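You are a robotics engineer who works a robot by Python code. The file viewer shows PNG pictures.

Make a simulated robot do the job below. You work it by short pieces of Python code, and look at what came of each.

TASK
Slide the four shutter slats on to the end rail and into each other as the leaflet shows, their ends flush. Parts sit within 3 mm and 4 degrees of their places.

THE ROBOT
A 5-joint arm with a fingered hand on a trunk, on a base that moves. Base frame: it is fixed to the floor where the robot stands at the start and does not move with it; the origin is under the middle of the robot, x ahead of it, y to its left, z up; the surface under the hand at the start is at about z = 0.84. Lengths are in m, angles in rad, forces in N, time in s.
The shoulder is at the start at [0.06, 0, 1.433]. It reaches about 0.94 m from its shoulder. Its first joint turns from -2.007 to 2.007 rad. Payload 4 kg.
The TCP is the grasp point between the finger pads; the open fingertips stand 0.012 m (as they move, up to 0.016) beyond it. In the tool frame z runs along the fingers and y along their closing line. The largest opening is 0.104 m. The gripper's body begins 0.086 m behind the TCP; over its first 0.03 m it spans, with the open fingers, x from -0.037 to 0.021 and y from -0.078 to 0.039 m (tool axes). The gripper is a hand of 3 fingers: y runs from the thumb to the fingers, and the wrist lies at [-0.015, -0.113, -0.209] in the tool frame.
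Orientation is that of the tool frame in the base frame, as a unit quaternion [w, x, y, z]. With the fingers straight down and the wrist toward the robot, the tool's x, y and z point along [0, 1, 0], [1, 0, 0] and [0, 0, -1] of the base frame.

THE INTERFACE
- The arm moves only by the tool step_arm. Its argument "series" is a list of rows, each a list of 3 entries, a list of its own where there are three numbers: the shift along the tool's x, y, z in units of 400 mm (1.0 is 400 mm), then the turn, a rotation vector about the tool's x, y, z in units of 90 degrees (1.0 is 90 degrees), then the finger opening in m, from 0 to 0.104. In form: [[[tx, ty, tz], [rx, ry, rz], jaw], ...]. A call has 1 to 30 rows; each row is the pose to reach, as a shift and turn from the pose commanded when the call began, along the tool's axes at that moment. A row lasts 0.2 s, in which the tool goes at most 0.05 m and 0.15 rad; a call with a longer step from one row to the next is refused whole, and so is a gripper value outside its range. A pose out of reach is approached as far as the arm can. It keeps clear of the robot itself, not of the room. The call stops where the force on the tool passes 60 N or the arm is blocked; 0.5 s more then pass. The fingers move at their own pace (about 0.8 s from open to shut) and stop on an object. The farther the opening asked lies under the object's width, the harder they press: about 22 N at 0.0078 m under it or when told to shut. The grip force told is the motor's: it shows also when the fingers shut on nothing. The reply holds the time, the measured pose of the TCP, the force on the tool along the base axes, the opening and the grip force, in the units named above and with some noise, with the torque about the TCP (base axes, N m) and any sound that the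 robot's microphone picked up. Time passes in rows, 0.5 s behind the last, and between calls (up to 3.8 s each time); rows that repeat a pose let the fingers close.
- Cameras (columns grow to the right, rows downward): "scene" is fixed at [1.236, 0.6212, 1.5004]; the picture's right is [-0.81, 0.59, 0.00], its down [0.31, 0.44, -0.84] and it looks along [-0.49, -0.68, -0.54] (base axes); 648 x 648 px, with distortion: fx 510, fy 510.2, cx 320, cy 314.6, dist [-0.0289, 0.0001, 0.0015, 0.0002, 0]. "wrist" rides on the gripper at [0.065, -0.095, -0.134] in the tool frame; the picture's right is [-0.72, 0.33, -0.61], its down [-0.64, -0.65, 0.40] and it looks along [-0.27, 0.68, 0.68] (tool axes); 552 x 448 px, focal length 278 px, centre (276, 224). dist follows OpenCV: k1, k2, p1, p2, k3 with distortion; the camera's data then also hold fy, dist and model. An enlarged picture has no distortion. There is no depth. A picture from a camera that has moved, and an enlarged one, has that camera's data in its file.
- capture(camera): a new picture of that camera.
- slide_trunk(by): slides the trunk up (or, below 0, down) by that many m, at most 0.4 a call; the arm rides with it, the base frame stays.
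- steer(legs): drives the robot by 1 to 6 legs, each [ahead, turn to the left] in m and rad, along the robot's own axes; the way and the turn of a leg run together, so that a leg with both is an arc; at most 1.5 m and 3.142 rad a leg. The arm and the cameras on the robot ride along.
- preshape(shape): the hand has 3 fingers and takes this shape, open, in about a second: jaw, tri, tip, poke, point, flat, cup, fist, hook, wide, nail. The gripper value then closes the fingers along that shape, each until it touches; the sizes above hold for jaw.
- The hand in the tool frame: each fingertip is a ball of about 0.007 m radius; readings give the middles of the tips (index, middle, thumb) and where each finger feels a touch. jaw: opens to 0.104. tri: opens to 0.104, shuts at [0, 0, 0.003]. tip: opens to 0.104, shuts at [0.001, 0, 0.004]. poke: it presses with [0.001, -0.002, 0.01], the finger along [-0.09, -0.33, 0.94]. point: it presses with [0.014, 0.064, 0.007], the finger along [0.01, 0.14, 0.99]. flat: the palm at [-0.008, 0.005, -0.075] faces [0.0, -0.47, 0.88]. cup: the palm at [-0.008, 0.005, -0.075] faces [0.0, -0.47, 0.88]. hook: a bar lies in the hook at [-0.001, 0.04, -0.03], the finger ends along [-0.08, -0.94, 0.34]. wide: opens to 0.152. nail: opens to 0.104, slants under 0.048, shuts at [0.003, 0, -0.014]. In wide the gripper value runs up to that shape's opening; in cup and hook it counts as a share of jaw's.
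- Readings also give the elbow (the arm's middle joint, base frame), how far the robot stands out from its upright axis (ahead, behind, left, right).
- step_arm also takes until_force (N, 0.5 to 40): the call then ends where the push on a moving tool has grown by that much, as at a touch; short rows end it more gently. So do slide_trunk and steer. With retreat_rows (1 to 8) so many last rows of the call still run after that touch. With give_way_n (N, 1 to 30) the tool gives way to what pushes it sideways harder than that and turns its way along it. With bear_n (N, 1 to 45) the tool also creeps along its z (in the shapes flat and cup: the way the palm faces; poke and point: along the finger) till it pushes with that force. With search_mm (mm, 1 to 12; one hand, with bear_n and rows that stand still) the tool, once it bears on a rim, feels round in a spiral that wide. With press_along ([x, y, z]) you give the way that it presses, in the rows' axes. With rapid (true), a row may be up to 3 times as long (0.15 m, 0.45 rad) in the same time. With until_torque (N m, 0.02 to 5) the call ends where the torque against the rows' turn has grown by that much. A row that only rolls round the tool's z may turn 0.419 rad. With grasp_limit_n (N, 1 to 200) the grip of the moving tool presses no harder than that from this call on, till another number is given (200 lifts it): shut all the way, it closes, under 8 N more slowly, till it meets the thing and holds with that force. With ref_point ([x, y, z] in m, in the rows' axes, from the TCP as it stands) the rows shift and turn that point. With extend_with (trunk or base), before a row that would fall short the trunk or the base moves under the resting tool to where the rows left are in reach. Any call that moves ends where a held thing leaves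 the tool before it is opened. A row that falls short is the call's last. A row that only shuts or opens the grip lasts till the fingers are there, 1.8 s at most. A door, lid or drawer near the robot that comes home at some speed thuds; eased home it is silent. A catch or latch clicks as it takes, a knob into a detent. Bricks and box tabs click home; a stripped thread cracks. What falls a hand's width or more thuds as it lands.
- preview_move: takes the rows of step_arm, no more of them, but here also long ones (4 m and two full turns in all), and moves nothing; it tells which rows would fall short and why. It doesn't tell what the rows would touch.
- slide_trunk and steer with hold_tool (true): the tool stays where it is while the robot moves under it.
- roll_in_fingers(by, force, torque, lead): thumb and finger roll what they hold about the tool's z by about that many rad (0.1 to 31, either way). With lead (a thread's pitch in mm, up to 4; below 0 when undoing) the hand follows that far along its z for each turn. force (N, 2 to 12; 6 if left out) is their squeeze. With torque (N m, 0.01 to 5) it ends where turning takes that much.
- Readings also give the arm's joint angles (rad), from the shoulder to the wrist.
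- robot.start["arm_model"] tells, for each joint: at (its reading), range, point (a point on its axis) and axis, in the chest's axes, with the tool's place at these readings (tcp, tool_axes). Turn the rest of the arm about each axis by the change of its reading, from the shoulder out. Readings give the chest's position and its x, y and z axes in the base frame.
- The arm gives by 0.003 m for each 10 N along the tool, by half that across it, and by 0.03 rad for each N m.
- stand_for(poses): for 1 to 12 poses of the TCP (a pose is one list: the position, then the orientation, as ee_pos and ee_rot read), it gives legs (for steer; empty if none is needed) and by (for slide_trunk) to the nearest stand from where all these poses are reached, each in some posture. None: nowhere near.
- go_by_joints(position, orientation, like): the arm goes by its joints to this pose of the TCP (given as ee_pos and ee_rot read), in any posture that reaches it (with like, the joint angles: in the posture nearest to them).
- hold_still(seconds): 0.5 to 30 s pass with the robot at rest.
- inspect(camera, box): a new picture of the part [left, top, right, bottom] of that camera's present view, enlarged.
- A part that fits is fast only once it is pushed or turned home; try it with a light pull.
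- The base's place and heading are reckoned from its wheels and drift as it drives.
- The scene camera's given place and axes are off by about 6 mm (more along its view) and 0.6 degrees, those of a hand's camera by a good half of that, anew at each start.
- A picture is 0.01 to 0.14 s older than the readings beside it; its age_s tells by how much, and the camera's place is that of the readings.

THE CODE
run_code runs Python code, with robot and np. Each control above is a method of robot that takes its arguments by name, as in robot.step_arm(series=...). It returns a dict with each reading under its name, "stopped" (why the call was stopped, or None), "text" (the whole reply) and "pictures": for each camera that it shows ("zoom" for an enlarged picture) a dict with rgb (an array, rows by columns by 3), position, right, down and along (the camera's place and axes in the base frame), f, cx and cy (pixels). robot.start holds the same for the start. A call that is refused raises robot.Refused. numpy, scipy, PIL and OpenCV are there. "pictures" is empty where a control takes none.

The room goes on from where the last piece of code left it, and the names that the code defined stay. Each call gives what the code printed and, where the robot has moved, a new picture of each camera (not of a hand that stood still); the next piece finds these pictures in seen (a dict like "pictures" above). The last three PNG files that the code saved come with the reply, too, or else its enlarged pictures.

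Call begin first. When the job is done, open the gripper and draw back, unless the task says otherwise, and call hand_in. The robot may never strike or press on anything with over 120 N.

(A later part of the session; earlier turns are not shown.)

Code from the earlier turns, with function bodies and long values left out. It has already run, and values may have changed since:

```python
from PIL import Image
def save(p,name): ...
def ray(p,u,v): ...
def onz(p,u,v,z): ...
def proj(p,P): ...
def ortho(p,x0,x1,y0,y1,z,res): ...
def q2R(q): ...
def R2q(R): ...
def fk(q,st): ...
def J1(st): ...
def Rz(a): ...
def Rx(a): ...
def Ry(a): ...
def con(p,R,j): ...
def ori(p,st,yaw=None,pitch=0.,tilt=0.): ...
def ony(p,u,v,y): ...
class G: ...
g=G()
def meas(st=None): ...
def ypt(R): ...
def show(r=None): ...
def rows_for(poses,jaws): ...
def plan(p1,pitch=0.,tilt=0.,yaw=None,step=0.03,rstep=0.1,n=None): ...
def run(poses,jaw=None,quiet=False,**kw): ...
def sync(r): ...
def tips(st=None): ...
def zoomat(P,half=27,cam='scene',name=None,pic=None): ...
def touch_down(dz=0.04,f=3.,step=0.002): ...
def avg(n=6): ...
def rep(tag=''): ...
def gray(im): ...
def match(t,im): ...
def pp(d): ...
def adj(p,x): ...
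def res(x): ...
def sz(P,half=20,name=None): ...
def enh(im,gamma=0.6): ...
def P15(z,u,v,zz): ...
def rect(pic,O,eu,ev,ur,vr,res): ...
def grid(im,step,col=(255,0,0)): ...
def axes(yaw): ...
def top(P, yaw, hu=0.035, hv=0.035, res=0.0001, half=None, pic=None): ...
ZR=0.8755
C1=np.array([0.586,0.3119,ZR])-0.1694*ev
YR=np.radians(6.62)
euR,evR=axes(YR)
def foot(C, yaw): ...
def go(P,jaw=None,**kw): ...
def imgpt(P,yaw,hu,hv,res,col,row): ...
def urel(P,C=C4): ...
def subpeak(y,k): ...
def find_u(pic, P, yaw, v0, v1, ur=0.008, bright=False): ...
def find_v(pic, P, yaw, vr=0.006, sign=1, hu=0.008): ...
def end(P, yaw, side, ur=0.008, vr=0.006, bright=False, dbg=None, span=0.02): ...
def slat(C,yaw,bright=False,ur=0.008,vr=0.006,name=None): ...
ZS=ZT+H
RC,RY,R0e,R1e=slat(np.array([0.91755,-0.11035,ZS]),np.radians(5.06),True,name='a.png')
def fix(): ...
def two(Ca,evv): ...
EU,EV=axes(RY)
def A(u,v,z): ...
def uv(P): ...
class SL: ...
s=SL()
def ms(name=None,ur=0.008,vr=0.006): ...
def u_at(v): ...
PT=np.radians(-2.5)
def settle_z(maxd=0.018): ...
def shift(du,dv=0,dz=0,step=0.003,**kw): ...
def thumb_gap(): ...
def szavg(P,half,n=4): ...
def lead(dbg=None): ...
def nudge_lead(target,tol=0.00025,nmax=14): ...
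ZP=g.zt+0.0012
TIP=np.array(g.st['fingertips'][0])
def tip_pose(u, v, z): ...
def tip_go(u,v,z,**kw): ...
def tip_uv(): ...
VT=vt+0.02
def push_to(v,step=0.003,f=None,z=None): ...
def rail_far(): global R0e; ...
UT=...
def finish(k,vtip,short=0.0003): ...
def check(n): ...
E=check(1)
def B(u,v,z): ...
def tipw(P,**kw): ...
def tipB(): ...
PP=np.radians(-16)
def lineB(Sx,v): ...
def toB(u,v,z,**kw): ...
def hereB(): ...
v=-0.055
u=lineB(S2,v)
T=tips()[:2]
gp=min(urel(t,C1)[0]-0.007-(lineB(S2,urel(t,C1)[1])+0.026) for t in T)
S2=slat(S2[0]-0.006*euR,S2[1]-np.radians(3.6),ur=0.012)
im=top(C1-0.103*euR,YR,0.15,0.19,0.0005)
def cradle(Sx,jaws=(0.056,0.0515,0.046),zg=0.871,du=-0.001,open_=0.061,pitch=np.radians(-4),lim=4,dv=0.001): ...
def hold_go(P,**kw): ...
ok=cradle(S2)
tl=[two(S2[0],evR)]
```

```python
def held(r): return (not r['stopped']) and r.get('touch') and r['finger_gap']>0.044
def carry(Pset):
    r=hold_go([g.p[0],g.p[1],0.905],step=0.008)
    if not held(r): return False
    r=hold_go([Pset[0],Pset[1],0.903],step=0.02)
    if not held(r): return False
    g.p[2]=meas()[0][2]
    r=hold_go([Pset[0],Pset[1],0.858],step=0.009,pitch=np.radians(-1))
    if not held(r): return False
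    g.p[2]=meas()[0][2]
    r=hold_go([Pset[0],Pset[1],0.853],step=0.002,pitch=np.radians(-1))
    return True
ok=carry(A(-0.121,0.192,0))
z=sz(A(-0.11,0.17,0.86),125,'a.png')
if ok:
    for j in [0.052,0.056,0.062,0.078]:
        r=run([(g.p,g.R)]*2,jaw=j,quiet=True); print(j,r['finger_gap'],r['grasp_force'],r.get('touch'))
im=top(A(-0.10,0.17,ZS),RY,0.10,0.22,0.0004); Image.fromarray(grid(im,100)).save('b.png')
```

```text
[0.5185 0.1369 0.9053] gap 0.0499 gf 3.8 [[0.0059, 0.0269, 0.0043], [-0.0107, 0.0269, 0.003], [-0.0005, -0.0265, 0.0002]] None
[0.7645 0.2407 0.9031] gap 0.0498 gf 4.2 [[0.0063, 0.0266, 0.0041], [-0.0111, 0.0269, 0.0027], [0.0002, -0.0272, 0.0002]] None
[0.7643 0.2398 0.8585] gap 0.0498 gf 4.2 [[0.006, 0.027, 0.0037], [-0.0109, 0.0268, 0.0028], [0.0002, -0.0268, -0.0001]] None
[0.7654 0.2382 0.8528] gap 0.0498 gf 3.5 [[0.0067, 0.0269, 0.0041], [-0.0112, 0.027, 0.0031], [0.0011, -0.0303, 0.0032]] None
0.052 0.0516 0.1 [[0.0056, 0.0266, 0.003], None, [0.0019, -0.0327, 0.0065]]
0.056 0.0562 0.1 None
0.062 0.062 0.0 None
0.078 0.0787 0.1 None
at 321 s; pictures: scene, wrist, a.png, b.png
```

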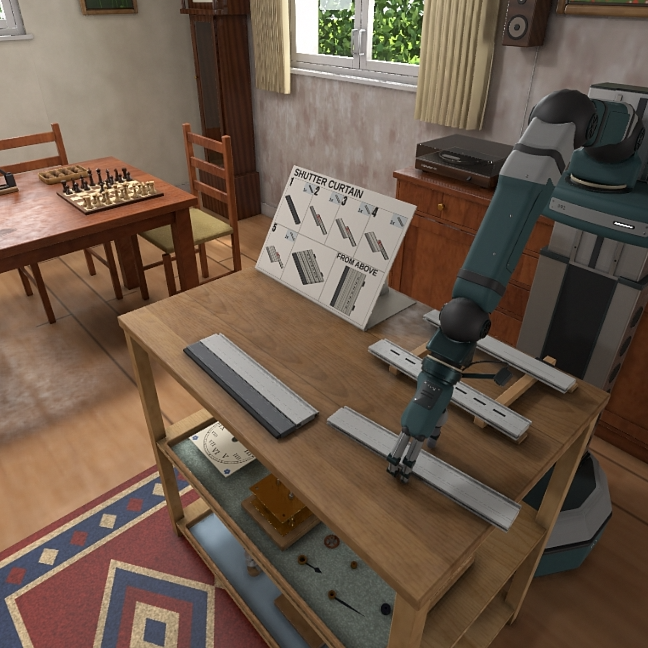

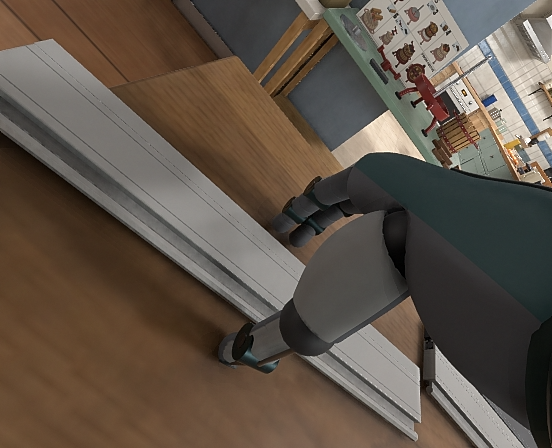

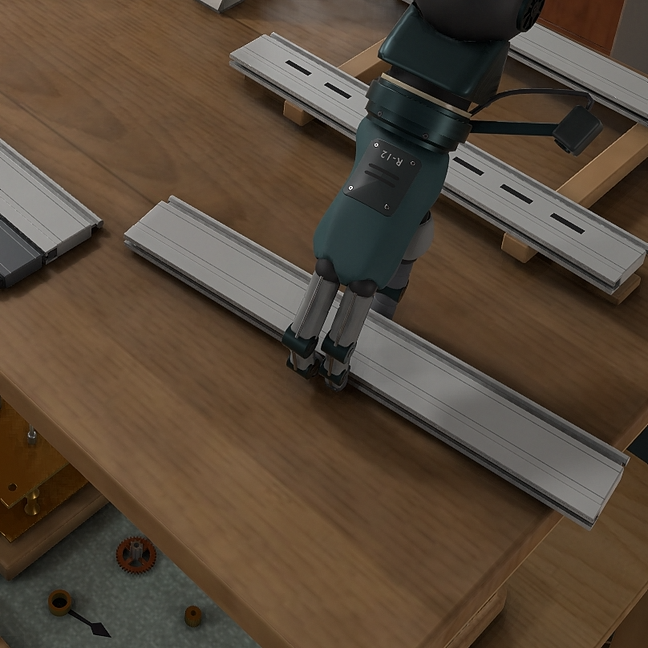

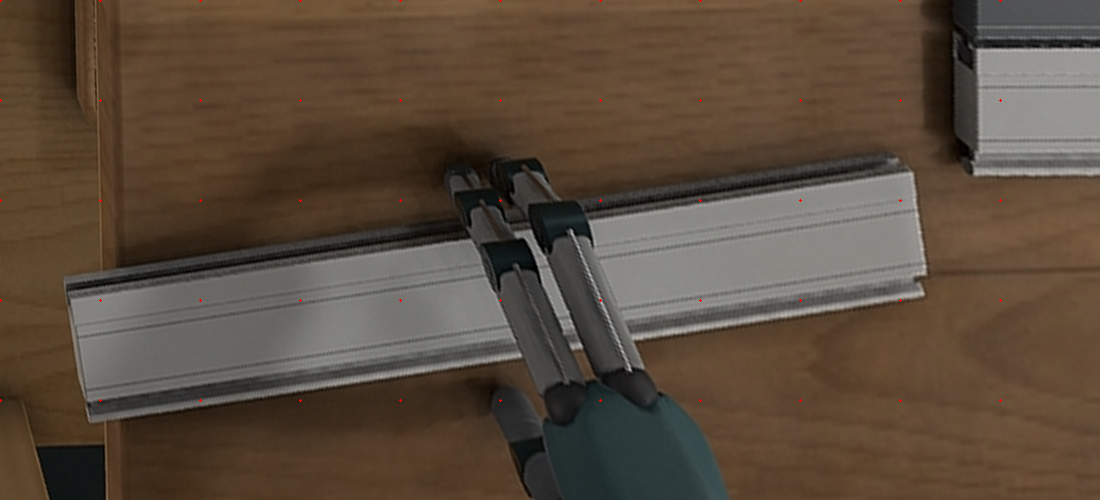

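```python
def pose_from_img(P,hu,hv,res,tr,ld):
    s.e1=imgpt(P,RY,hu,hv,res,*tr); s.e0=imgpt(P,RY,hu,hv,res,*ld); s.C=(s.e0+s.e1)/2; d=s.e1-s.e0; s.y=np.arctan2(-d[0],d[1])
pose_from_img(A(-0.10,0.17,ZS),0.10,0.22,0.0004,(82,363),(921,236)); ms()
def straddle(v,off=0.002):
    if g.p[2]<0.875: shift(0,0,0.025,step=0.01)
    go(A(u_at(v)+off,v,0.878),jaw=0.08,pitch=PT,step=0.02,quiet=True); fix()
    r=go(A(u_at(v)+off,v,0.859),pitch=PT,step=0.005,until_force=3,quiet=True)
    if not r['stopped']: settle_z(0.012)
    print('thumb gap',thumb_gap(),tips()[2])
straddle(0.305)
gp,v=thumb_gap()
UL,UTR=-0.0901,-0.0908
need=(UTR+(UL-UTR)*(1-(v-0.02)/0.339))-u_at(v); print(need)
shift(gp+need-0.005,step=0.004); print(thumb_gap())
shift(-0.003); shift(0,0,0.025,step=0.01); go(A(-0.10,0.20,0.89),pitch=PT,quiet=True)
d=(need-0.005)/((v-0.02)/0.339); s.C=s.C+0.5*d*EU; s.y-=d/0.339; ms('a.png',ur=0.012)
```

```text
slat C [0.7664 0.2372 0.8512] yaw 13.71 len 0.3401
  lead [-94.29  22.17] trail [-145.36  358.44]
t 327.9 p [0.7404 0.3494 0.8536] ypt [21.29 -2.55 -0.48] F [-0.3, 0.0, -0.3] T [0.01, 0.09, 0.0] gap 0.0806 gf 0.1 stop stopped in row 11: the force on the tool changed by as much as was asked; the commanded pose now lies on the row's line, as far along as the tool got
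touch [None, None, [0.0044, -0.0542, 0.0107]]
thumb gap (np.float64(0.01067417753488245), np.float64(0.29181568102589484)) [0.6973 0.333  0.85  ]
0.04458328384081703
(np.float64(-0.03968049453500189), np.float64(0.2922589409769085))
slat C [0.7925 0.2396 0.8512] yaw 6.05 len 0.3399
  lead [-90.61  20.47] trail [-96.45 360.28]
at 336 s; pictures: scene, wrist, a.png
```

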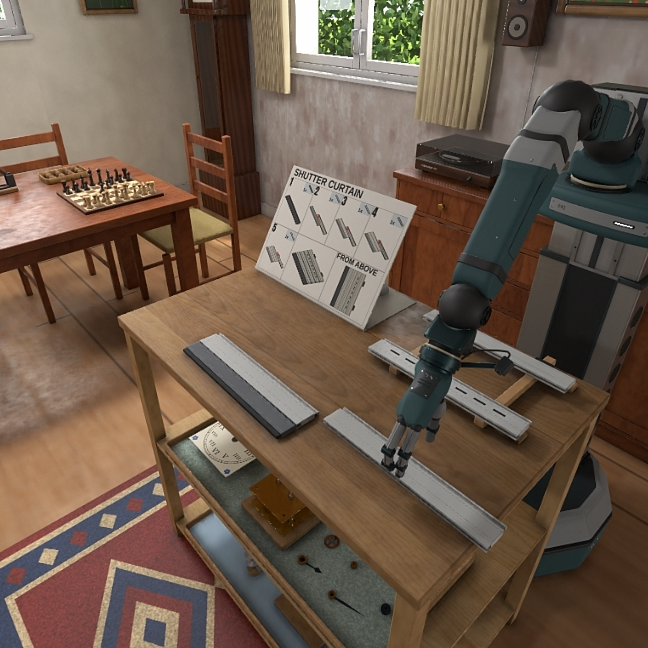

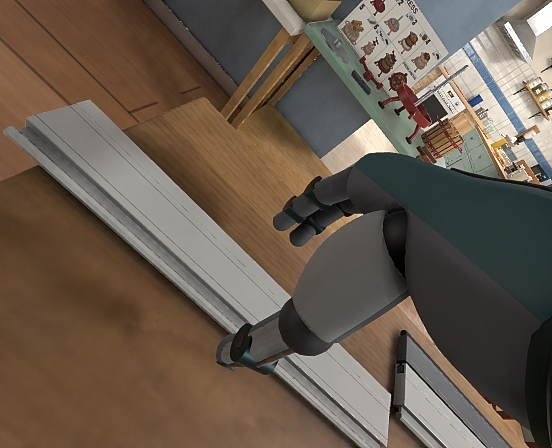

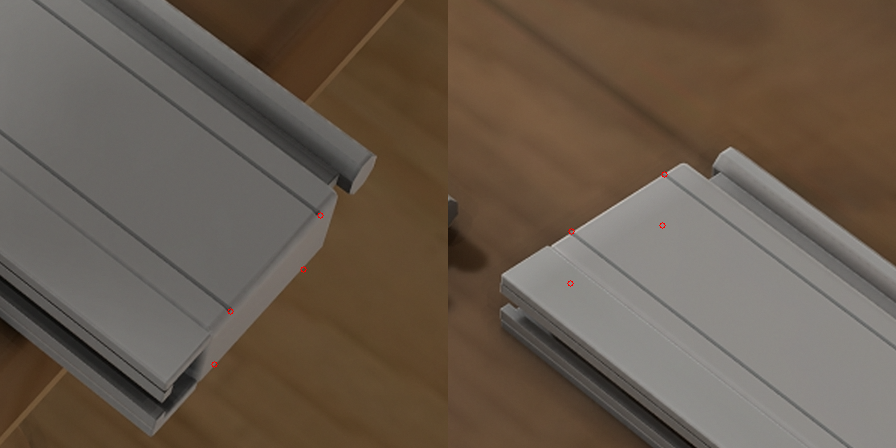

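```python
def nudge_trail(target,v=0.295,tol=0.0012):
    straddle(v,0.008)
    gp,vv=thumb_gap(); fr=(vv-uv(s.e0)[1])/0.339
    need=(target-uv(s.e1)[0])*fr
    shift(gp+need-0.002)
    s.C=s.C+0.5*(need-0.002)/fr*EU; s.y-=(need-0.002)/fr/0.339
    for i in range(6):
        ms(); e=target-uv(s.e1)[0]
        if e<tol: break
        shift(max(0.0005,0.7*e*fr))
    shift(-0.003)
nudge_trail(-0.0908); ms('a.png')
```

```text
t 341.9 p [0.7901 0.3436 0.8537] ypt [19.38 -2.33 -0.32] F [-0.7, 0.6, 0.0] T [0.01, 0.0, 0.01] gap 0.0809 gf 0.1 stop stopped in row 11: the force on the tool changed by as much as was asked; the commanded pose now lies on the row's line, as far along as the tool got
touch None
thumb gap (np.float64(0.0035136040995323026), np.float64(0.2820362844534458)) [0.7453 0.3274 0.849 ]
slat C [0.795  0.2398 0.8512] yaw 5.53 len 0.3399
  lead [-89.71  20.44] trail [-92.45 360.28]
slat C [0.7951 0.2398 0.8512] yaw 5.52 len 0.3399
  lead [-89.61  20.46] trail [-92.28 360.31]
slat C [0.7961 0.24   0.8512] yaw 5.45 len 0.3399
  lead [-88.83  20.55] trail [-91.09 360.4 ]
slat C [0.7961 0.24   0.8512] yaw 5.45 len 0.3399
  lead [-88.84  20.56] trail [-91.08 360.41]
at 344 s; pictures: scene, wrist, a.png
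```

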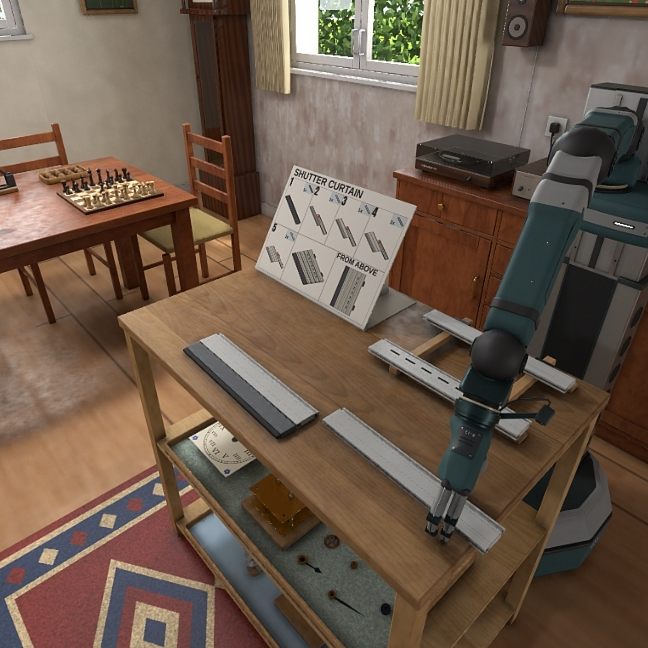

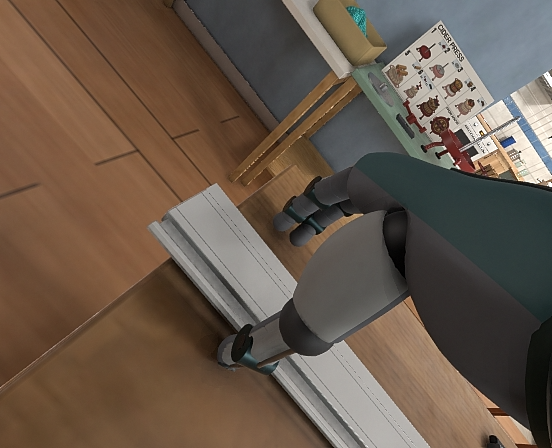

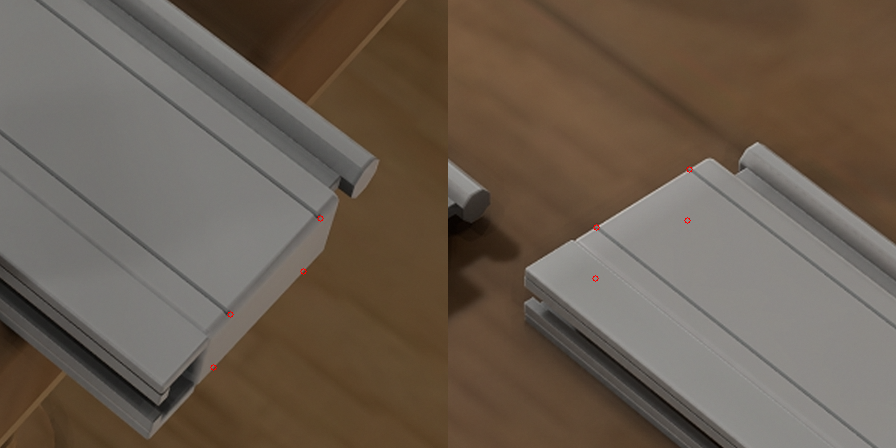

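```python
def finger_gap():
    return min(uv(t)[0]-0.007-(u_at(uv(t)[1])+0.026) for t in tips()[:2])
def pull_lead(target,v=0.14,tol=0.0002,nmax=16):
    if g.p[2]<0.875: shift(0,0,0.025,step=0.01)
    go(A(u_at(v)-0.004,v,0.878),jaw=0.08,pitch=0.01,step=0.02,quiet=True); fix()
    r=go(A(u_at(v)-0.004,v,0.859),pitch=0.01,step=0.005,until_force=3,quiet=True); settle_z(0.012)
    gp=finger_gap(); print('finger gap',gp)
    if gp>0.0025: shift(-(gp-0.0025))
    for i in range(nmax):
        e=lead()[0]-target; print(i,'lead over mm',round(e*1000,2),'gap',round(finger_gap()*1000,1))
        if e<tol: break
        shift(-max(0.0004,min(0.4*e,0.004)))
    shift(0.004)
pull_lead(-0.0901); ms('a.png')
```

```text
t 352.2 p [0.7969 0.1894 0.8524] ypt [6.81 0.72 0.12] F [0.8, 0.4, 0.6] T [-0.03, -0.02, -0.02] gap 0.0812 gf 0.1 stop stopped in row 14: the force on the tool changed by as much as was asked; the commanded pose now lies on the row's line, as far along as the tool got
touch [None, [-0.0068, 0.0478, 0.0112], None]
finger gap 0.008839770842683295
0 lead over mm 1.26 gap 2.6
1 lead over mm 1.26 gap 2.7
2 lead over mm 1.26 gap 2.3
3 lead over mm 1.25 gap 2.3
4 lead over mm 1.26 gap 1.9
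5 lead over mm 1.25 gap 0.6
6 lead over mm 1.26 gap 0.6
7 lead over mm 1.26 gap 0.5
8 lead over mm 1.25 gap 0.3
9 lead over mm 0.48 gap -1.5
10 lead over mm -0.14 gap -1.6
slat C [0.7948 0.2397 0.8512] yaw 5.28 len 0.3398
  lead [-90.59  20.43] trail [-91.86 360.27]
at 359 s; pictures: scene, wrist, a.png
```

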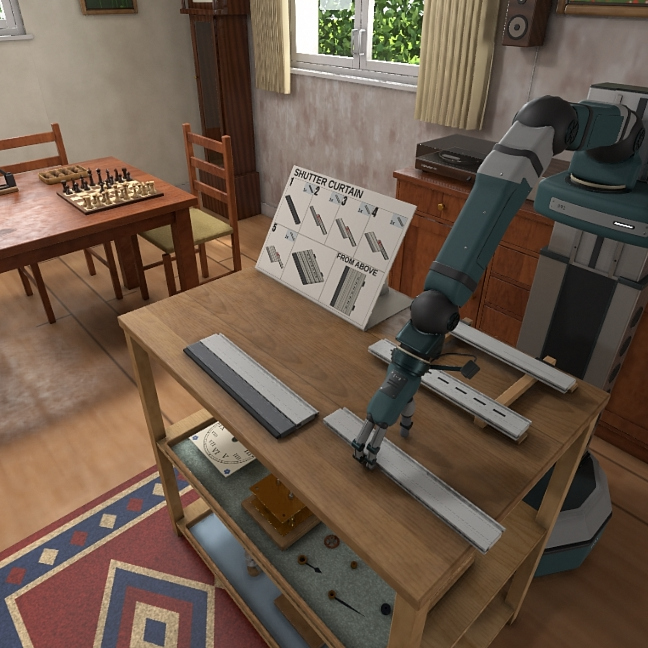

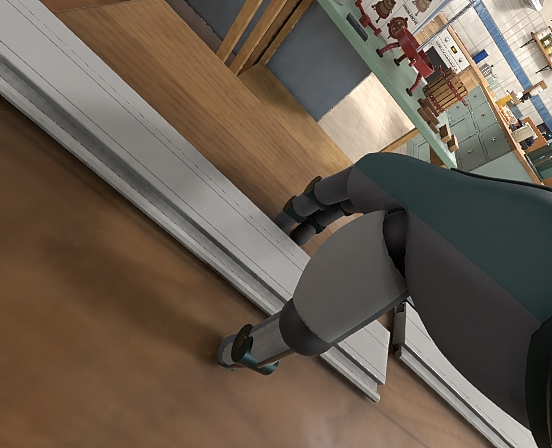

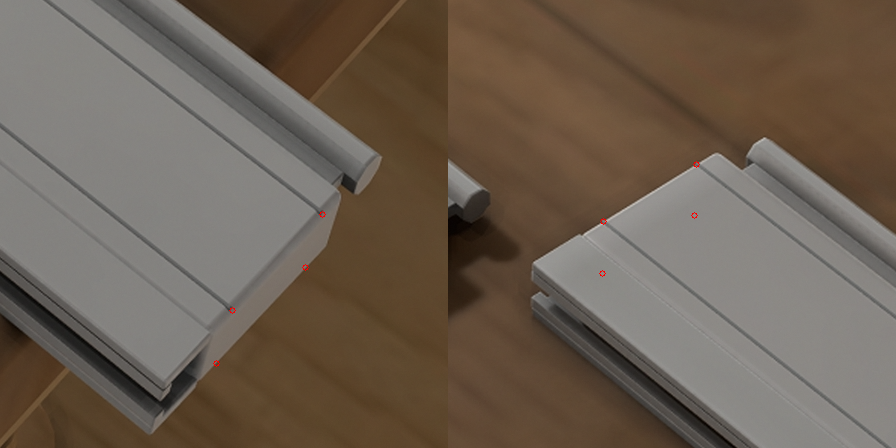

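```python
def to_pusher():
    global PP,UT,VT,ZP,TIP
    shift(0,0,0.045,step=0.012)
    r=robot.preshape(shape='poke'); g.st=r; g.jaw=0.0; PP=np.radians(-12)
    ut,vt=uv(s.e1)
    tip_go(ut,vt+0.018,0.885,step=0.025,quiet=True); run([(g.p,g.R)]*2,quiet=True); TIP=np.array(g.st['fingertips'][0]); fix()
    tip_go(ut,vt+0.018,0.865,step=0.008,quiet=True); e=meas()[0]-g.p; g.p=g.p+0.5*e
    tip_go(ut,vt+0.018,ZP+0.0003,step=0.005,quiet=True); e=meas()[0]-g.p; g.p=g.p+0.33*e
    UT=ut; VT=vt+0.018; print(tip_uv(),tips()[0][2])
def far(k,guess=None):
    P=end(A(-0.0448*k,-0.3386,ZS) if guess is None else guess,RY,-1,0.005,0.005,k==0); return P
def enter(k):
    global VT
    f0=far(k-1); n0=end(A(-0.0448*(k-1),0,ZS),RY,1,0.005,0.005,k==1); print('prev near',uv(n0)*1000,'far',uv(f0)*1000)
    lv=uv(s.e0)[1]; VT=uv(s.e1)[1]+0.0072-(lv-0.008); push_to(VT,0.002,z=ZP+0.0003)
    s.e0=end(s.e0-(lv-0.008)*EV,s.y,-1,0.003,0.005); print('lead',uv(s.e0)*1000)
    d=uv(s.e0)[1]-0.0025; VT-=d; push_to(VT,0.002,z=ZP+0.0003)
    s.e0=end(s.e0-d*EV,s.y,-1,0.003,0.003); sp=uv(n0)[0]-uv(s.e0)[0]; print('lead',uv(s.e0)*1000,'spacing',sp*1000)
    if not 0.0441<sp<0.0454: return False
    for i in range(7):
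        VT-=0.0012; push_to(VT,0.002,z=ZP+0.0003); f=far(k-1,f0); m=(uv(f)-uv(f0))*1000; print('   prev moved',m.round(2))
        if abs(m[1])>0.4: return False
    return True
to_pusher(); ok=enter(2); print(ok)
z=sz(A(-0.075,0,0.847),25,'a.png')
```

```text
[-0.0915  0.3784] 0.8480740864265951
prev near [-45.3127  -0.423 ] far [ -43.9077 -338.8773]
tip [-92.2 353.8] z 0.8481 F [-0.8, 1.2, -0.1] None None
lead [-90.257   6.416]
tip [-91.7 350.2] z 0.8486 F [-0.2, 0.0, 0.4] None None
lead [-90.0601   2.1338] spacing 44.747432174790674
tip [-91.7 347.7] z 0.8485 F [0.6, 0.6, -0.1] None None
   prev moved [0.01 0.04]
tip [-91.8 347.2] z 0.849 F [-0.4, 0.0, 0.9] None None
   prev moved [0.01 0.04]
tip [-91.4 346. ] z 0.8489 F [0.8, -0.5, -0.4] None None
   prev moved [0.02 0.04]
tip [-92.1 345.4] z 0.8487 F [-0.3, -0.4, -0.5] None None
   prev moved [0.01 0.04]
tip [-92.9 343.8] z 0.8477 F [-0.7, 1.0, 0.1] None None
   prev moved [0.01 0.04]
tip [-92.6 340.8] z 0.8481 F [-0.1, 0.0, 0.4] None None
   prev moved [0.02 0.04]
tip [-91.8 341.5] z 0.8482 F [-0.9, 1.4, 0.3] None None
   prev moved [0.02 0.04]
True
at 375 s; pictures: scene, wrist, a.png
```

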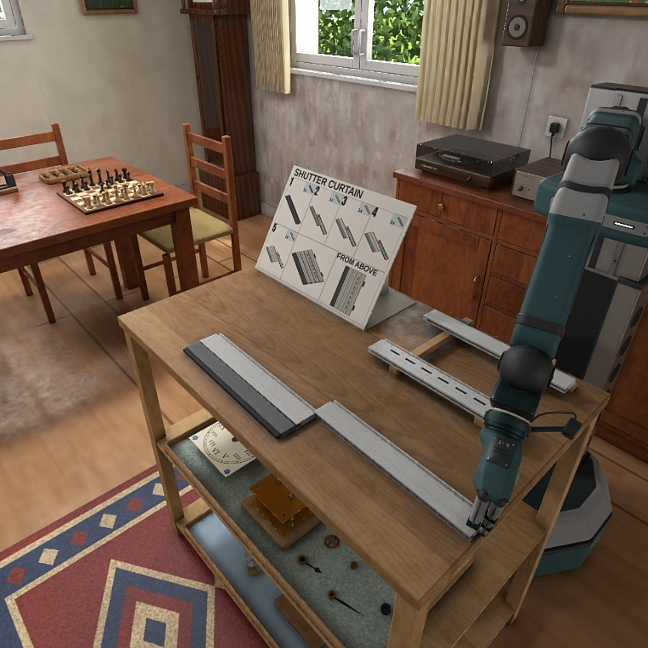

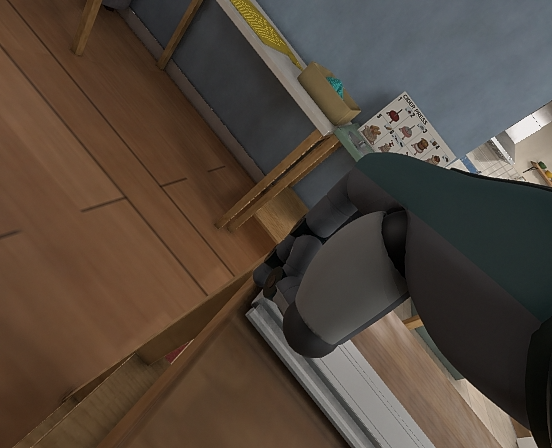

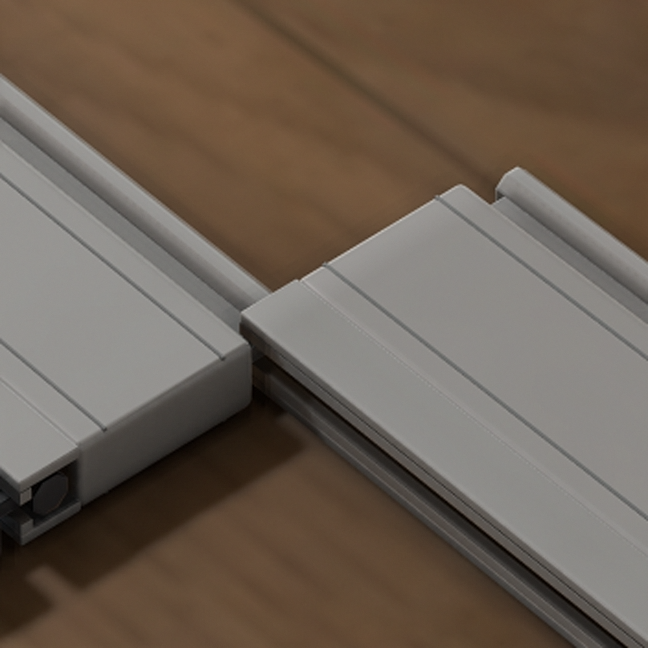

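```python
def slide(k,stages=(0.31,0.27,0.22,0.17,0.12,0.075,0.03)):
    global UT,VT
    f0=far(k-1); a=uv(f0); b=uv(g.prev_near); off=0.
    for v in stages:
        ul=b[0]+(b[0]-a[0])*(v-b[1])/(b[1]-a[1])-0.0447
        UT=ul-off; VT=v
        r=push_to(v,0.004,f=5,z=ZP+0.0003); m=(uv(far(k-1,f0))-a)*1000; print('   prev moved',m.round(2),'want u',round(ul*1000,1))
        if r['stopped'] or abs(m[1])>1.0: return False
        off+=0.4*(tip_uv()[0]-ul)
    return True
g.prev_near=E[1][1]
ok=slide(2); print(ok)
```

```text
tip [-92.1 308.3] z 0.8481 F [-0.3, 0.1, -1.0] None None
   prev moved [0.02 0.04] want u -91.3
tip [-90.8 267.6] z 0.8483 F [-0.4, 0.6, 0.3] None None
   prev moved [0.02 0.04] want u -91.1
tip [-91. 216.] z 0.8478 F [0.9, -0.9, 0.3] None None
   prev moved [0.02 0.04] want u -90.9
tip [-90.  167.8] z 0.849 F [-0.3, 0.6, -0.2] None None
   prev moved [0.02 0.04] want u -90.7
tip [-90.5 118.3] z 0.8482 F [-0.1, 0.3, -0.1] None None
   prev moved [0.01 0.04] want u -90.5
tip [-88.5  70.6] z 0.8495 F [0.2, 0.2, -0.3] None None
   prev moved [0.02 0.04] want u -90.3
tip [-90.1  27.2] z 0.8483 F [-0.5, 0.4, 0.2] None None
   prev moved [0.01 0.04] want u -90.1
True
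at 397 s; pictures: scene, wrist, 588_zoom.png, 590_zoom.png, 592_zoom.png
```

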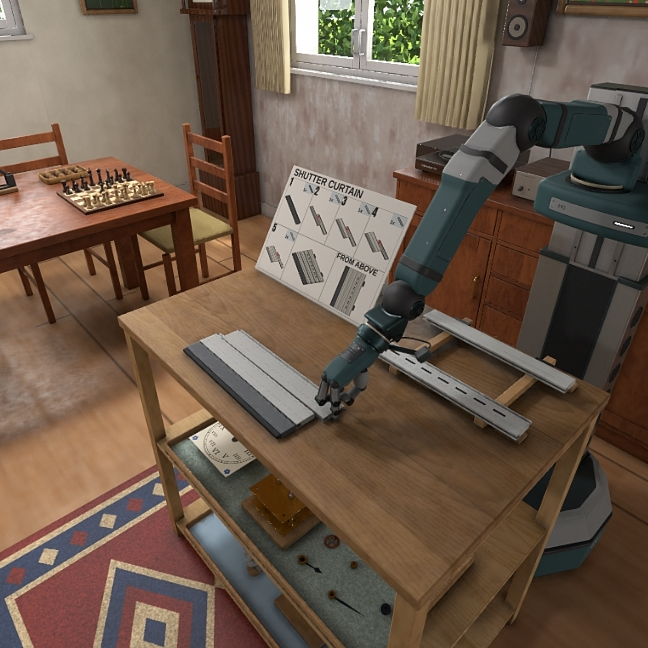

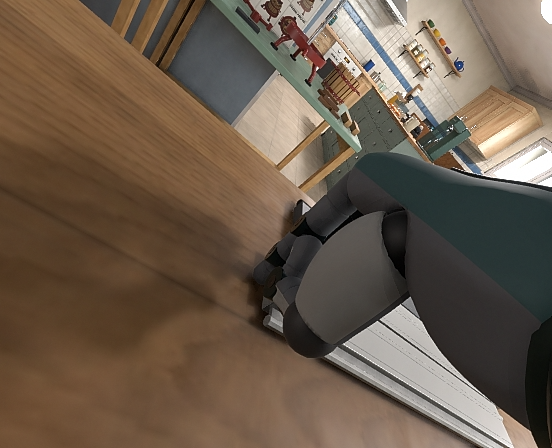

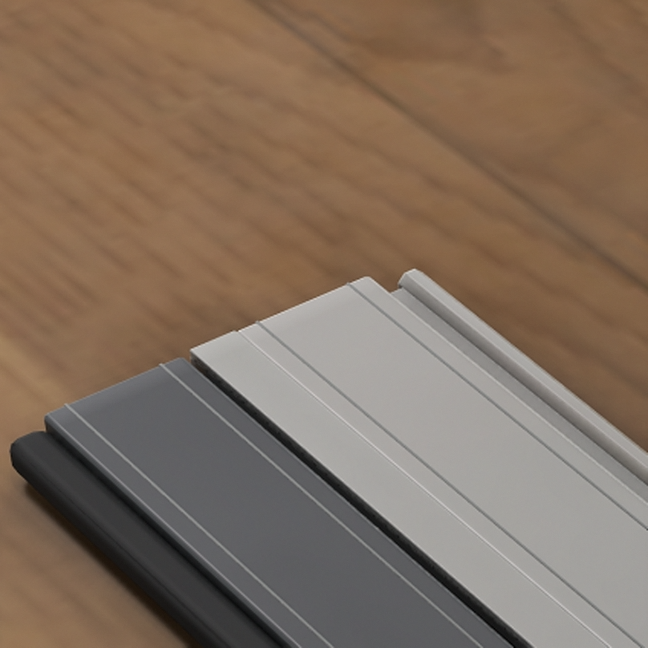

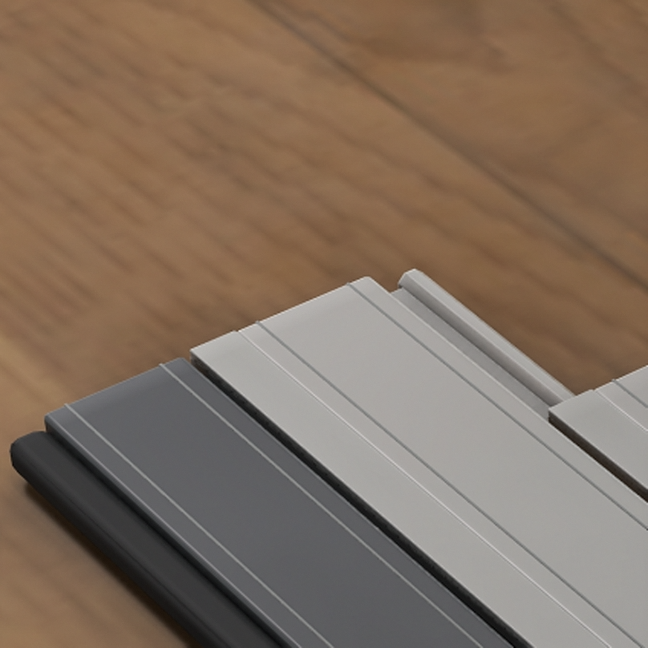

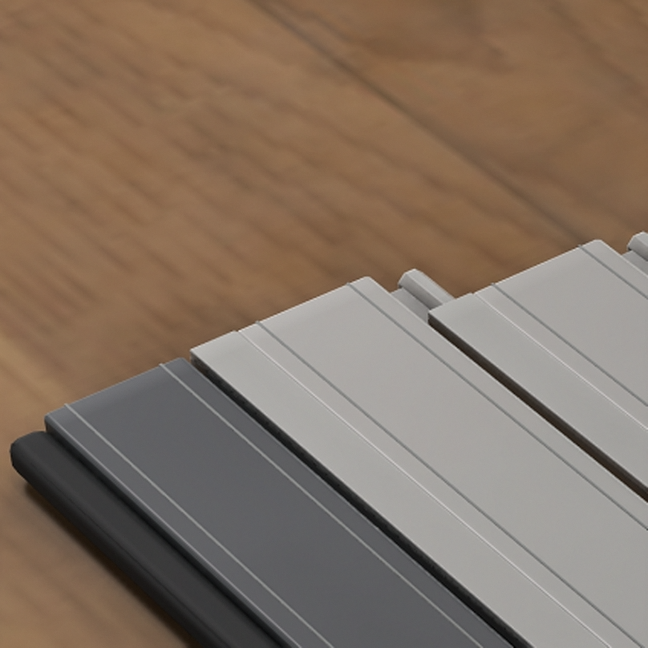

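```python
def finish(k,vtip,short=0.0003):
    s.y=RY; s.e0=end(A(-0.0445*k,tip_uv()[1]-0.007-0.3386,ZS),RY,-1,0.005,0.006)
    for i in range(12):
        e=uv(s.e0)[1]-uv(R0e)[1]; print('to go mm',round(e*1000,2),'u',round(uv(s.e0)[0]*1000,2))
        if e<short+0.0005: break
        d=e-0.003 if e>0.005 else max(0.0005,0.4*(e-short))
        vtip-=d; push_to(vtip,0.002,z=ZP+0.0003)
        s.e0=end(s.e0-d*EV,RY,-1,0.004,0.004)
    push_to(vtip+0.012,0.004,z=ZP+0.001)
finish(2,VT)
shift(0,0,0.04,step=0.01); go(A(-0.20,0.17,0.95),pitch=PP)
E=check(2)
z=sz(A(-0.045,0,0.847),45,'a.png')
```

```text
to go mm 19.22 u -87.98
tip [-89.5  11.1] z 0.8501 F [-0.5, -0.1, 0.1] None None
to go mm 4.01 u -87.95
tip [-89.3  10.4] z 0.848 F [0.0, 0.4, 0.6] None None
to go mm 2.32 u -87.91
tip [-90.4   7.5] z 0.8491 F [0.5, 0.1, 0.0] None None
to go mm 1.09 u -87.94
tip [-90.4   7.6] z 0.8491 F [0.7, -0.6, 1.0] None None
to go mm 0.76 u -87.92
tip [-89.2  20.5] z 0.8498 F [-0.5, 0.0, 0.3] None None
t 404.9 p [0.6896 0.2093 0.9486] ypt [ 10.39 -12.36  -0.31] F [0.8, -0.3, -0.3] T [-0.01, -0.02, 0.0] gap 0.0001 gf 0.0 stop None
0 near [-0. -0.] far [   0.  -338.4]
1 near [-45.31  -0.42] far [ -43.89 -338.84]
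2 near [-91.75   0.75] far [ -87.9  -337.64]
at 405 s; pictures: scene, wrist, a.png
```

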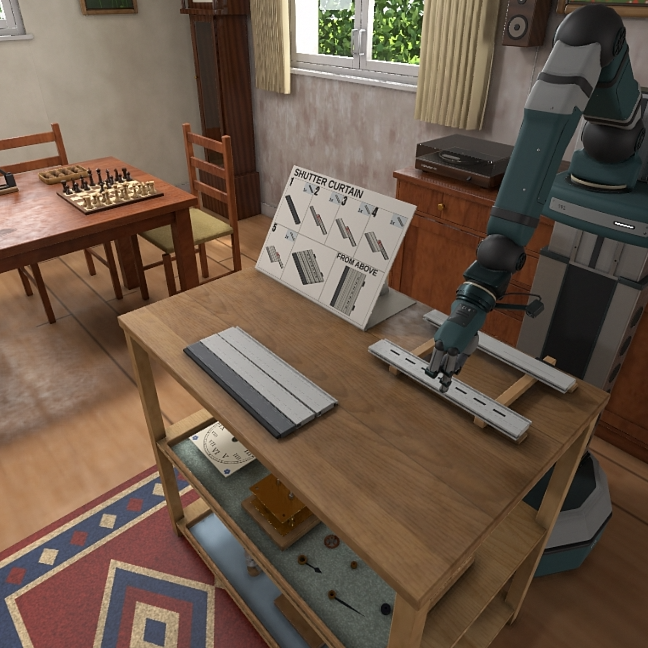

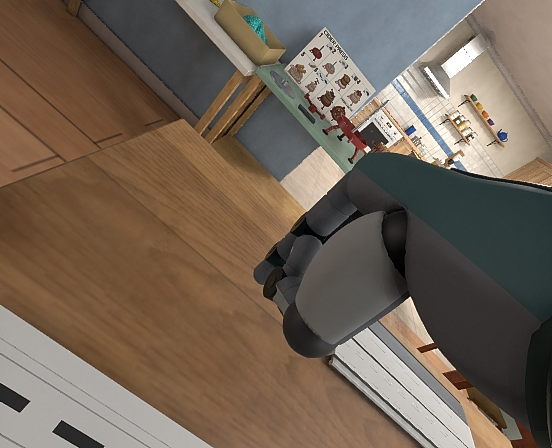

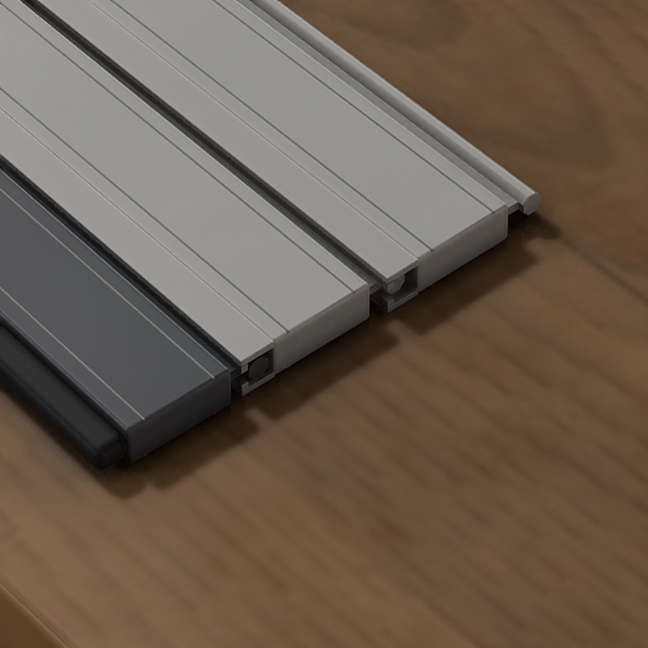

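```python
def near(k,guess=None): return end(A(-0.045*k,0,ZS) if guess is None else guess,RY,1,0.005,0.005,k==0)
def nudge_near(k,target,back=0.0281,v=-0.04,nmax=22):
    n=near(k); u0=uv(n)[0]-back-0.018
    tip_go(u0,v,0.88,step=0.02,quiet=True); fix(); tip_go(u0,v,ZP+0.0008,step=0.005,until_force=3,quiet=True)
    u=u0+0.005; tip_go(u,v,ZP+0.0008,quiet=True)
    for i in range(nmax):
        n=near(k,n); e=target-uv(n)[0]; print(i,'to go',round(e*1000,2),'tip',(tip_uv()*1000).round(1))
        if e<0.0004: break
        u+=0.0006; tip_go(u,v,ZP+0.0008,quiet=True)
    tip_go(u-0.006,v,ZP+0.002,quiet=True); shift(0,0,0.04,step=0.01)
nudge_near(2,-0.0901)
go(A(-0.20,0.12,0.95),pitch=PP,quiet=True)
E=check(2)
```

```text
0 to go 1.66 tip [-132.6  -41. ]
1 to go 1.65 tip [-131.1  -40.3]
2 to go 1.65 tip [-131.4  -41.3]
3 to go 1.66 tip [-130.4  -42. ]
4 to go 1.65 tip [-130.3  -42. ]
5 to go 1.66 tip [-129.6  -40.5]
6 to go 1.66 tip [-129.6  -40.5]
7 to go 1.45 tip [-127.   -41.6]
8 to go 1.41 tip [-127.1  -40.7]
9 to go 0.5 tip [-126.4  -42. ]
10 to go 0.43 tip [-126.4  -42.1]
11 to go -0.25 tip [-124.7  -42.4]
0 near [-0.  0.] far [   0.   -338.39]
1 near [-45.32  -0.42] far [ -43.89 -338.84]
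2 near [-89.74   0.76] far [ -87.81 -337.64]
at 420 s; pictures: scene, wrist, 647_zoom.png, 648_zoom.png, 649_zoom.png
```

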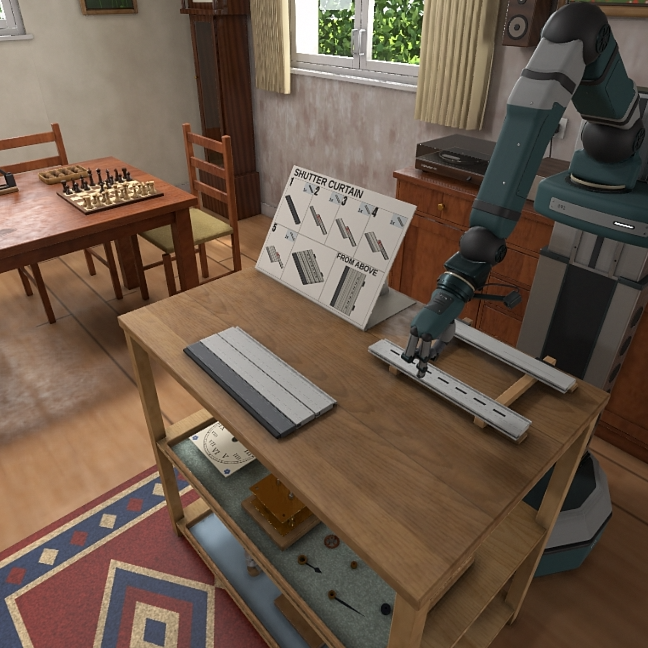

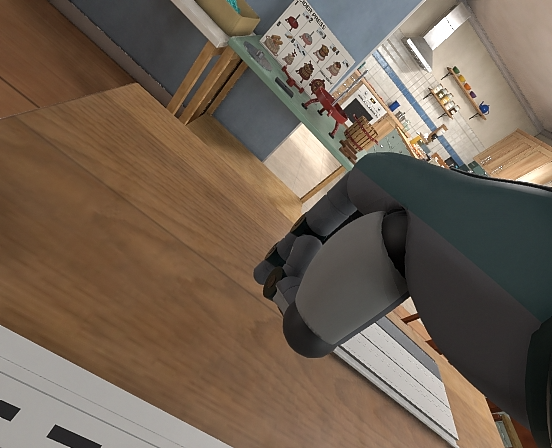

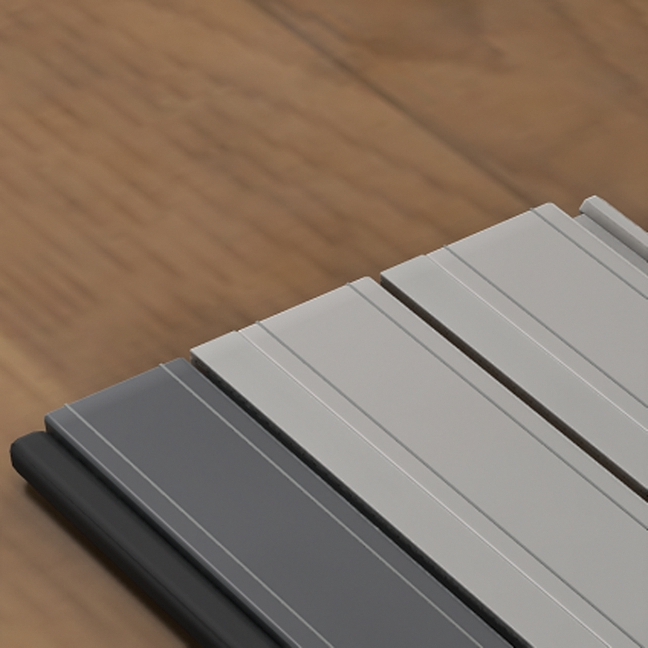

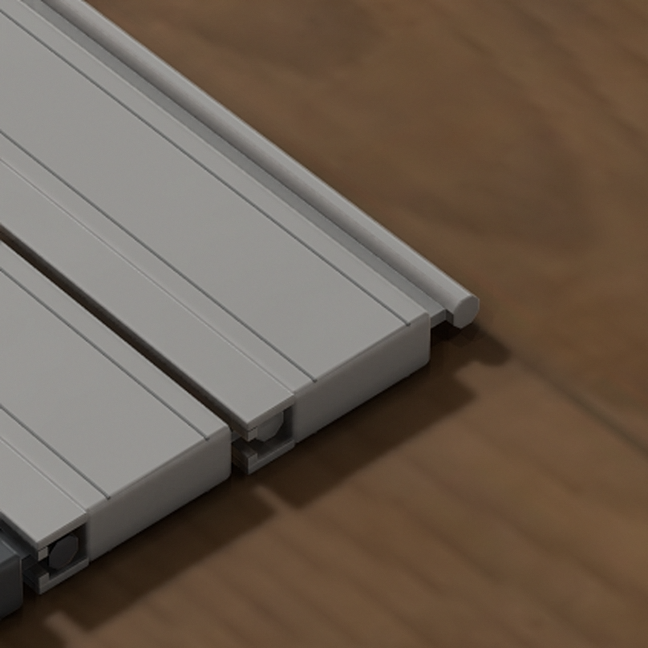

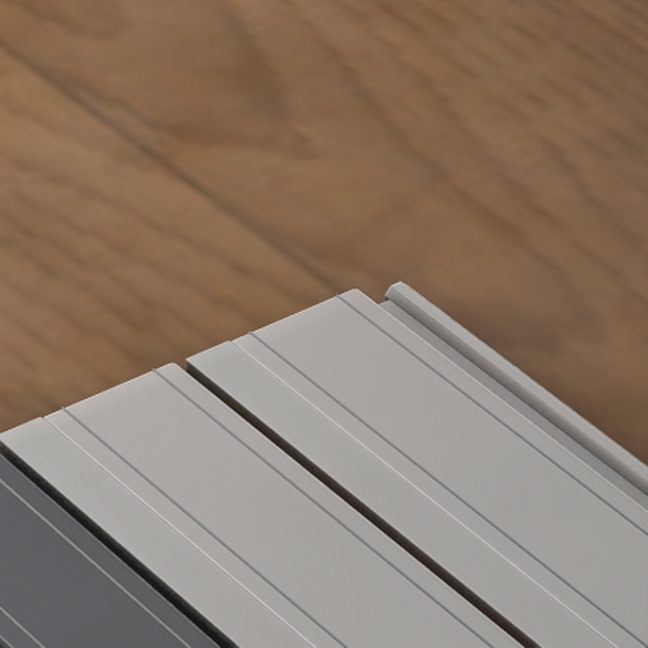

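```python
S1=slat(C1-0.0005*euR,YR) if False else None
r=robot.preshape(shape='jaw'); g.st=r; g.jaw=0.104
go(B(-0.001,0,0.93),jaw=0.063,pitch=np.radians(-4),quiet=True)
S1=slat(C1-0.0005*euR,YR,name='b.png')
ok=cradle(S1,open_=0.063)
tl=[two(S1[0],evR)]
if ok:
    r=hold_go(g.p+[0,0,0.006],n=3); tl.append(two(S1[0],evR))
    r=robot.hold_still(seconds=1); g.st=r; show(); print(r['mean force'],r.get('touch')); tl.append(two(S1[0],evR))
Image.fromarray(np.hstack(tl)).save('a.png')
```

```text
slat C [0.6051 0.1434 0.8755] yaw 6.71 len 0.3391
 cmd [0.604  0.1442 0.871 ] err(mm) [ 0.4 -0.3  0.4] dypt [ 0.08 -0.13 -0.08] q [0.01, 0.974, 0.0, 2.053, 0.0, -0.59, -0.038]
None
0.056 0.057 0.1 None
0.0515 0.0518 0.0 [None, [-0.0117, 0.0268, 0.0027], [0.0005, -0.0271, 0.0001]]
0.046 0.0497 4.4 [[0.0062, 0.0268, 0.004], [-0.0112, 0.0267, 0.0026], [-0.0005, -0.027, -0.0006]]
[0.8694 0.8689 0.8657]
[0.6048 0.144  0.8769] gap 0.0493 gf 4.2 [[0.0062, 0.0263, 0.0043], [-0.0113, 0.0273, 0.0035], [0.0, -0.027, 0.0002]] None
t 432.4 p [0.6047 0.1441 0.8767] ypt [ 6.79 -4.13 -1.54] F [0.6, 0.7, -0.9] T [-0.02, 0.0, -0.03] gap 0.0493 gf 3.8 stop None
[0.21, 0.08, -0.75] [[0.006, 0.0266, 0.0033], [-0.0108, 0.0271, 0.0034], [0.0003, -0.0271, -0.0003]]
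at 432 s; pictures: scene, wrist, b.png, a.png
```

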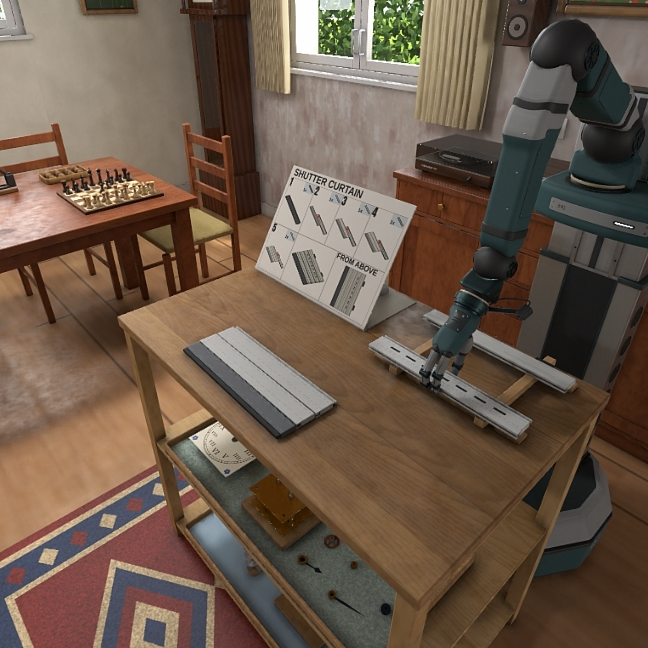

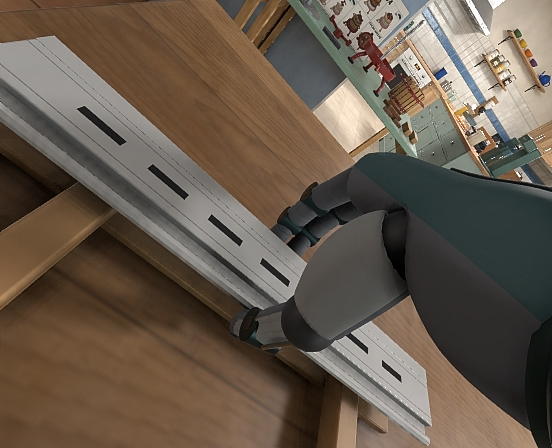

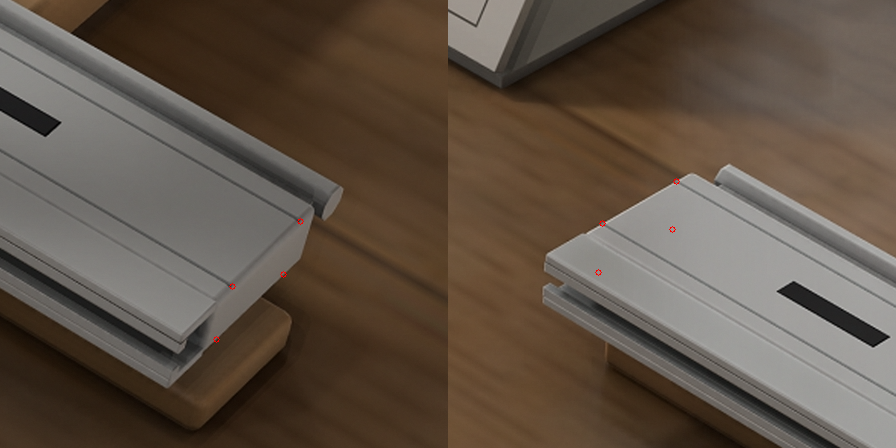

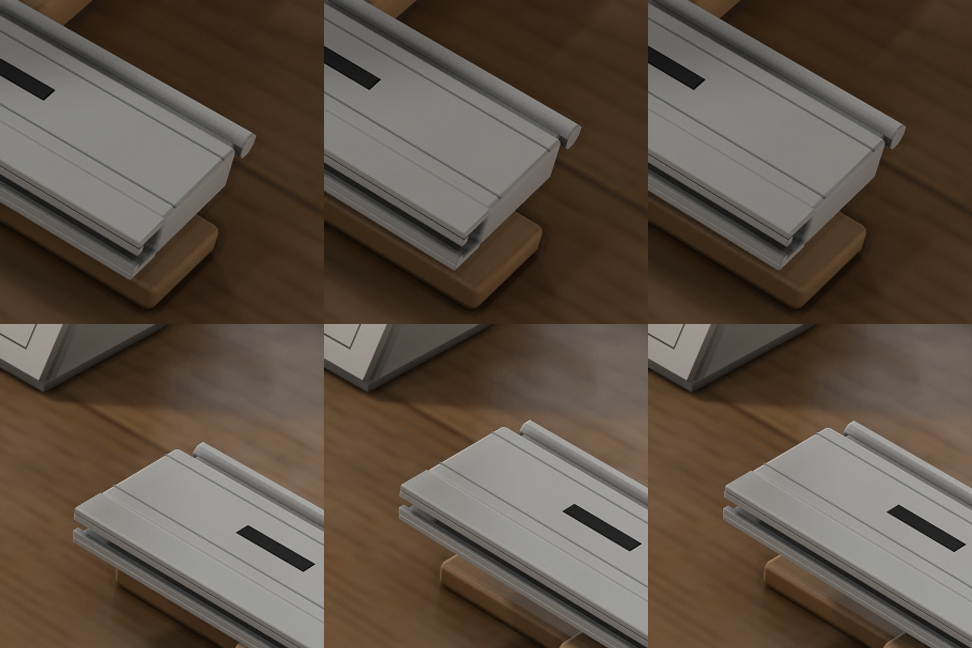

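```python
ok=carry(A(-0.170,0.192,0))
if ok:
    for j in [0.052,0.056,0.062,0.078]:
        r=run([(g.p,g.R)]*2,jaw=j,quiet=True); print(j,r['finger_gap'],r['grasp_force'],r.get('touch'))
im=top(A(-0.15,0.17,ZS),RY,0.12,0.22,0.0004); Image.fromarray(grid(im,100)).save('b.png')
```

```text
[0.6026 0.1429 0.9039] gap 0.0493 gf 3.9 [[0.0058, 0.027, 0.0043], [-0.011, 0.0266, 0.0029], [-0.0003, -0.0275, 0.0002]] None
[0.7159 0.2346 0.9041] gap 0.0493 gf 3.9 [[0.0059, 0.0269, 0.0038], [-0.0104, 0.0265, 0.0031], [-0.0001, -0.027, -0.0003]] None
[0.7155 0.234  0.8576] gap 0.0493 gf 3.6 [[0.0063, 0.0268, 0.0039], [-0.0109, 0.0263, 0.0034], [-0.0001, -0.0273, -0.0001]] None
[0.7164 0.2341 0.8533] gap 0.0493 gf 4.1 [[0.0059, 0.0269, 0.004], [-0.0105, 0.0254, 0.0029], [0.0017, -0.0307, 0.0049]] None
0.052 0.0512 0.0 [[0.0059, 0.0272, 0.0035], [-0.0105, 0.0265, 0.0031], [0.0026, -0.0347, 0.0091]]
0.056 0.057 0.1 [None, None, [0.0037, -0.0398, 0.0124]]
0.062 0.0628 0.0 None
0.078 0.0793 0.0 None
at 442 s; pictures: scene, wrist, b.png
```

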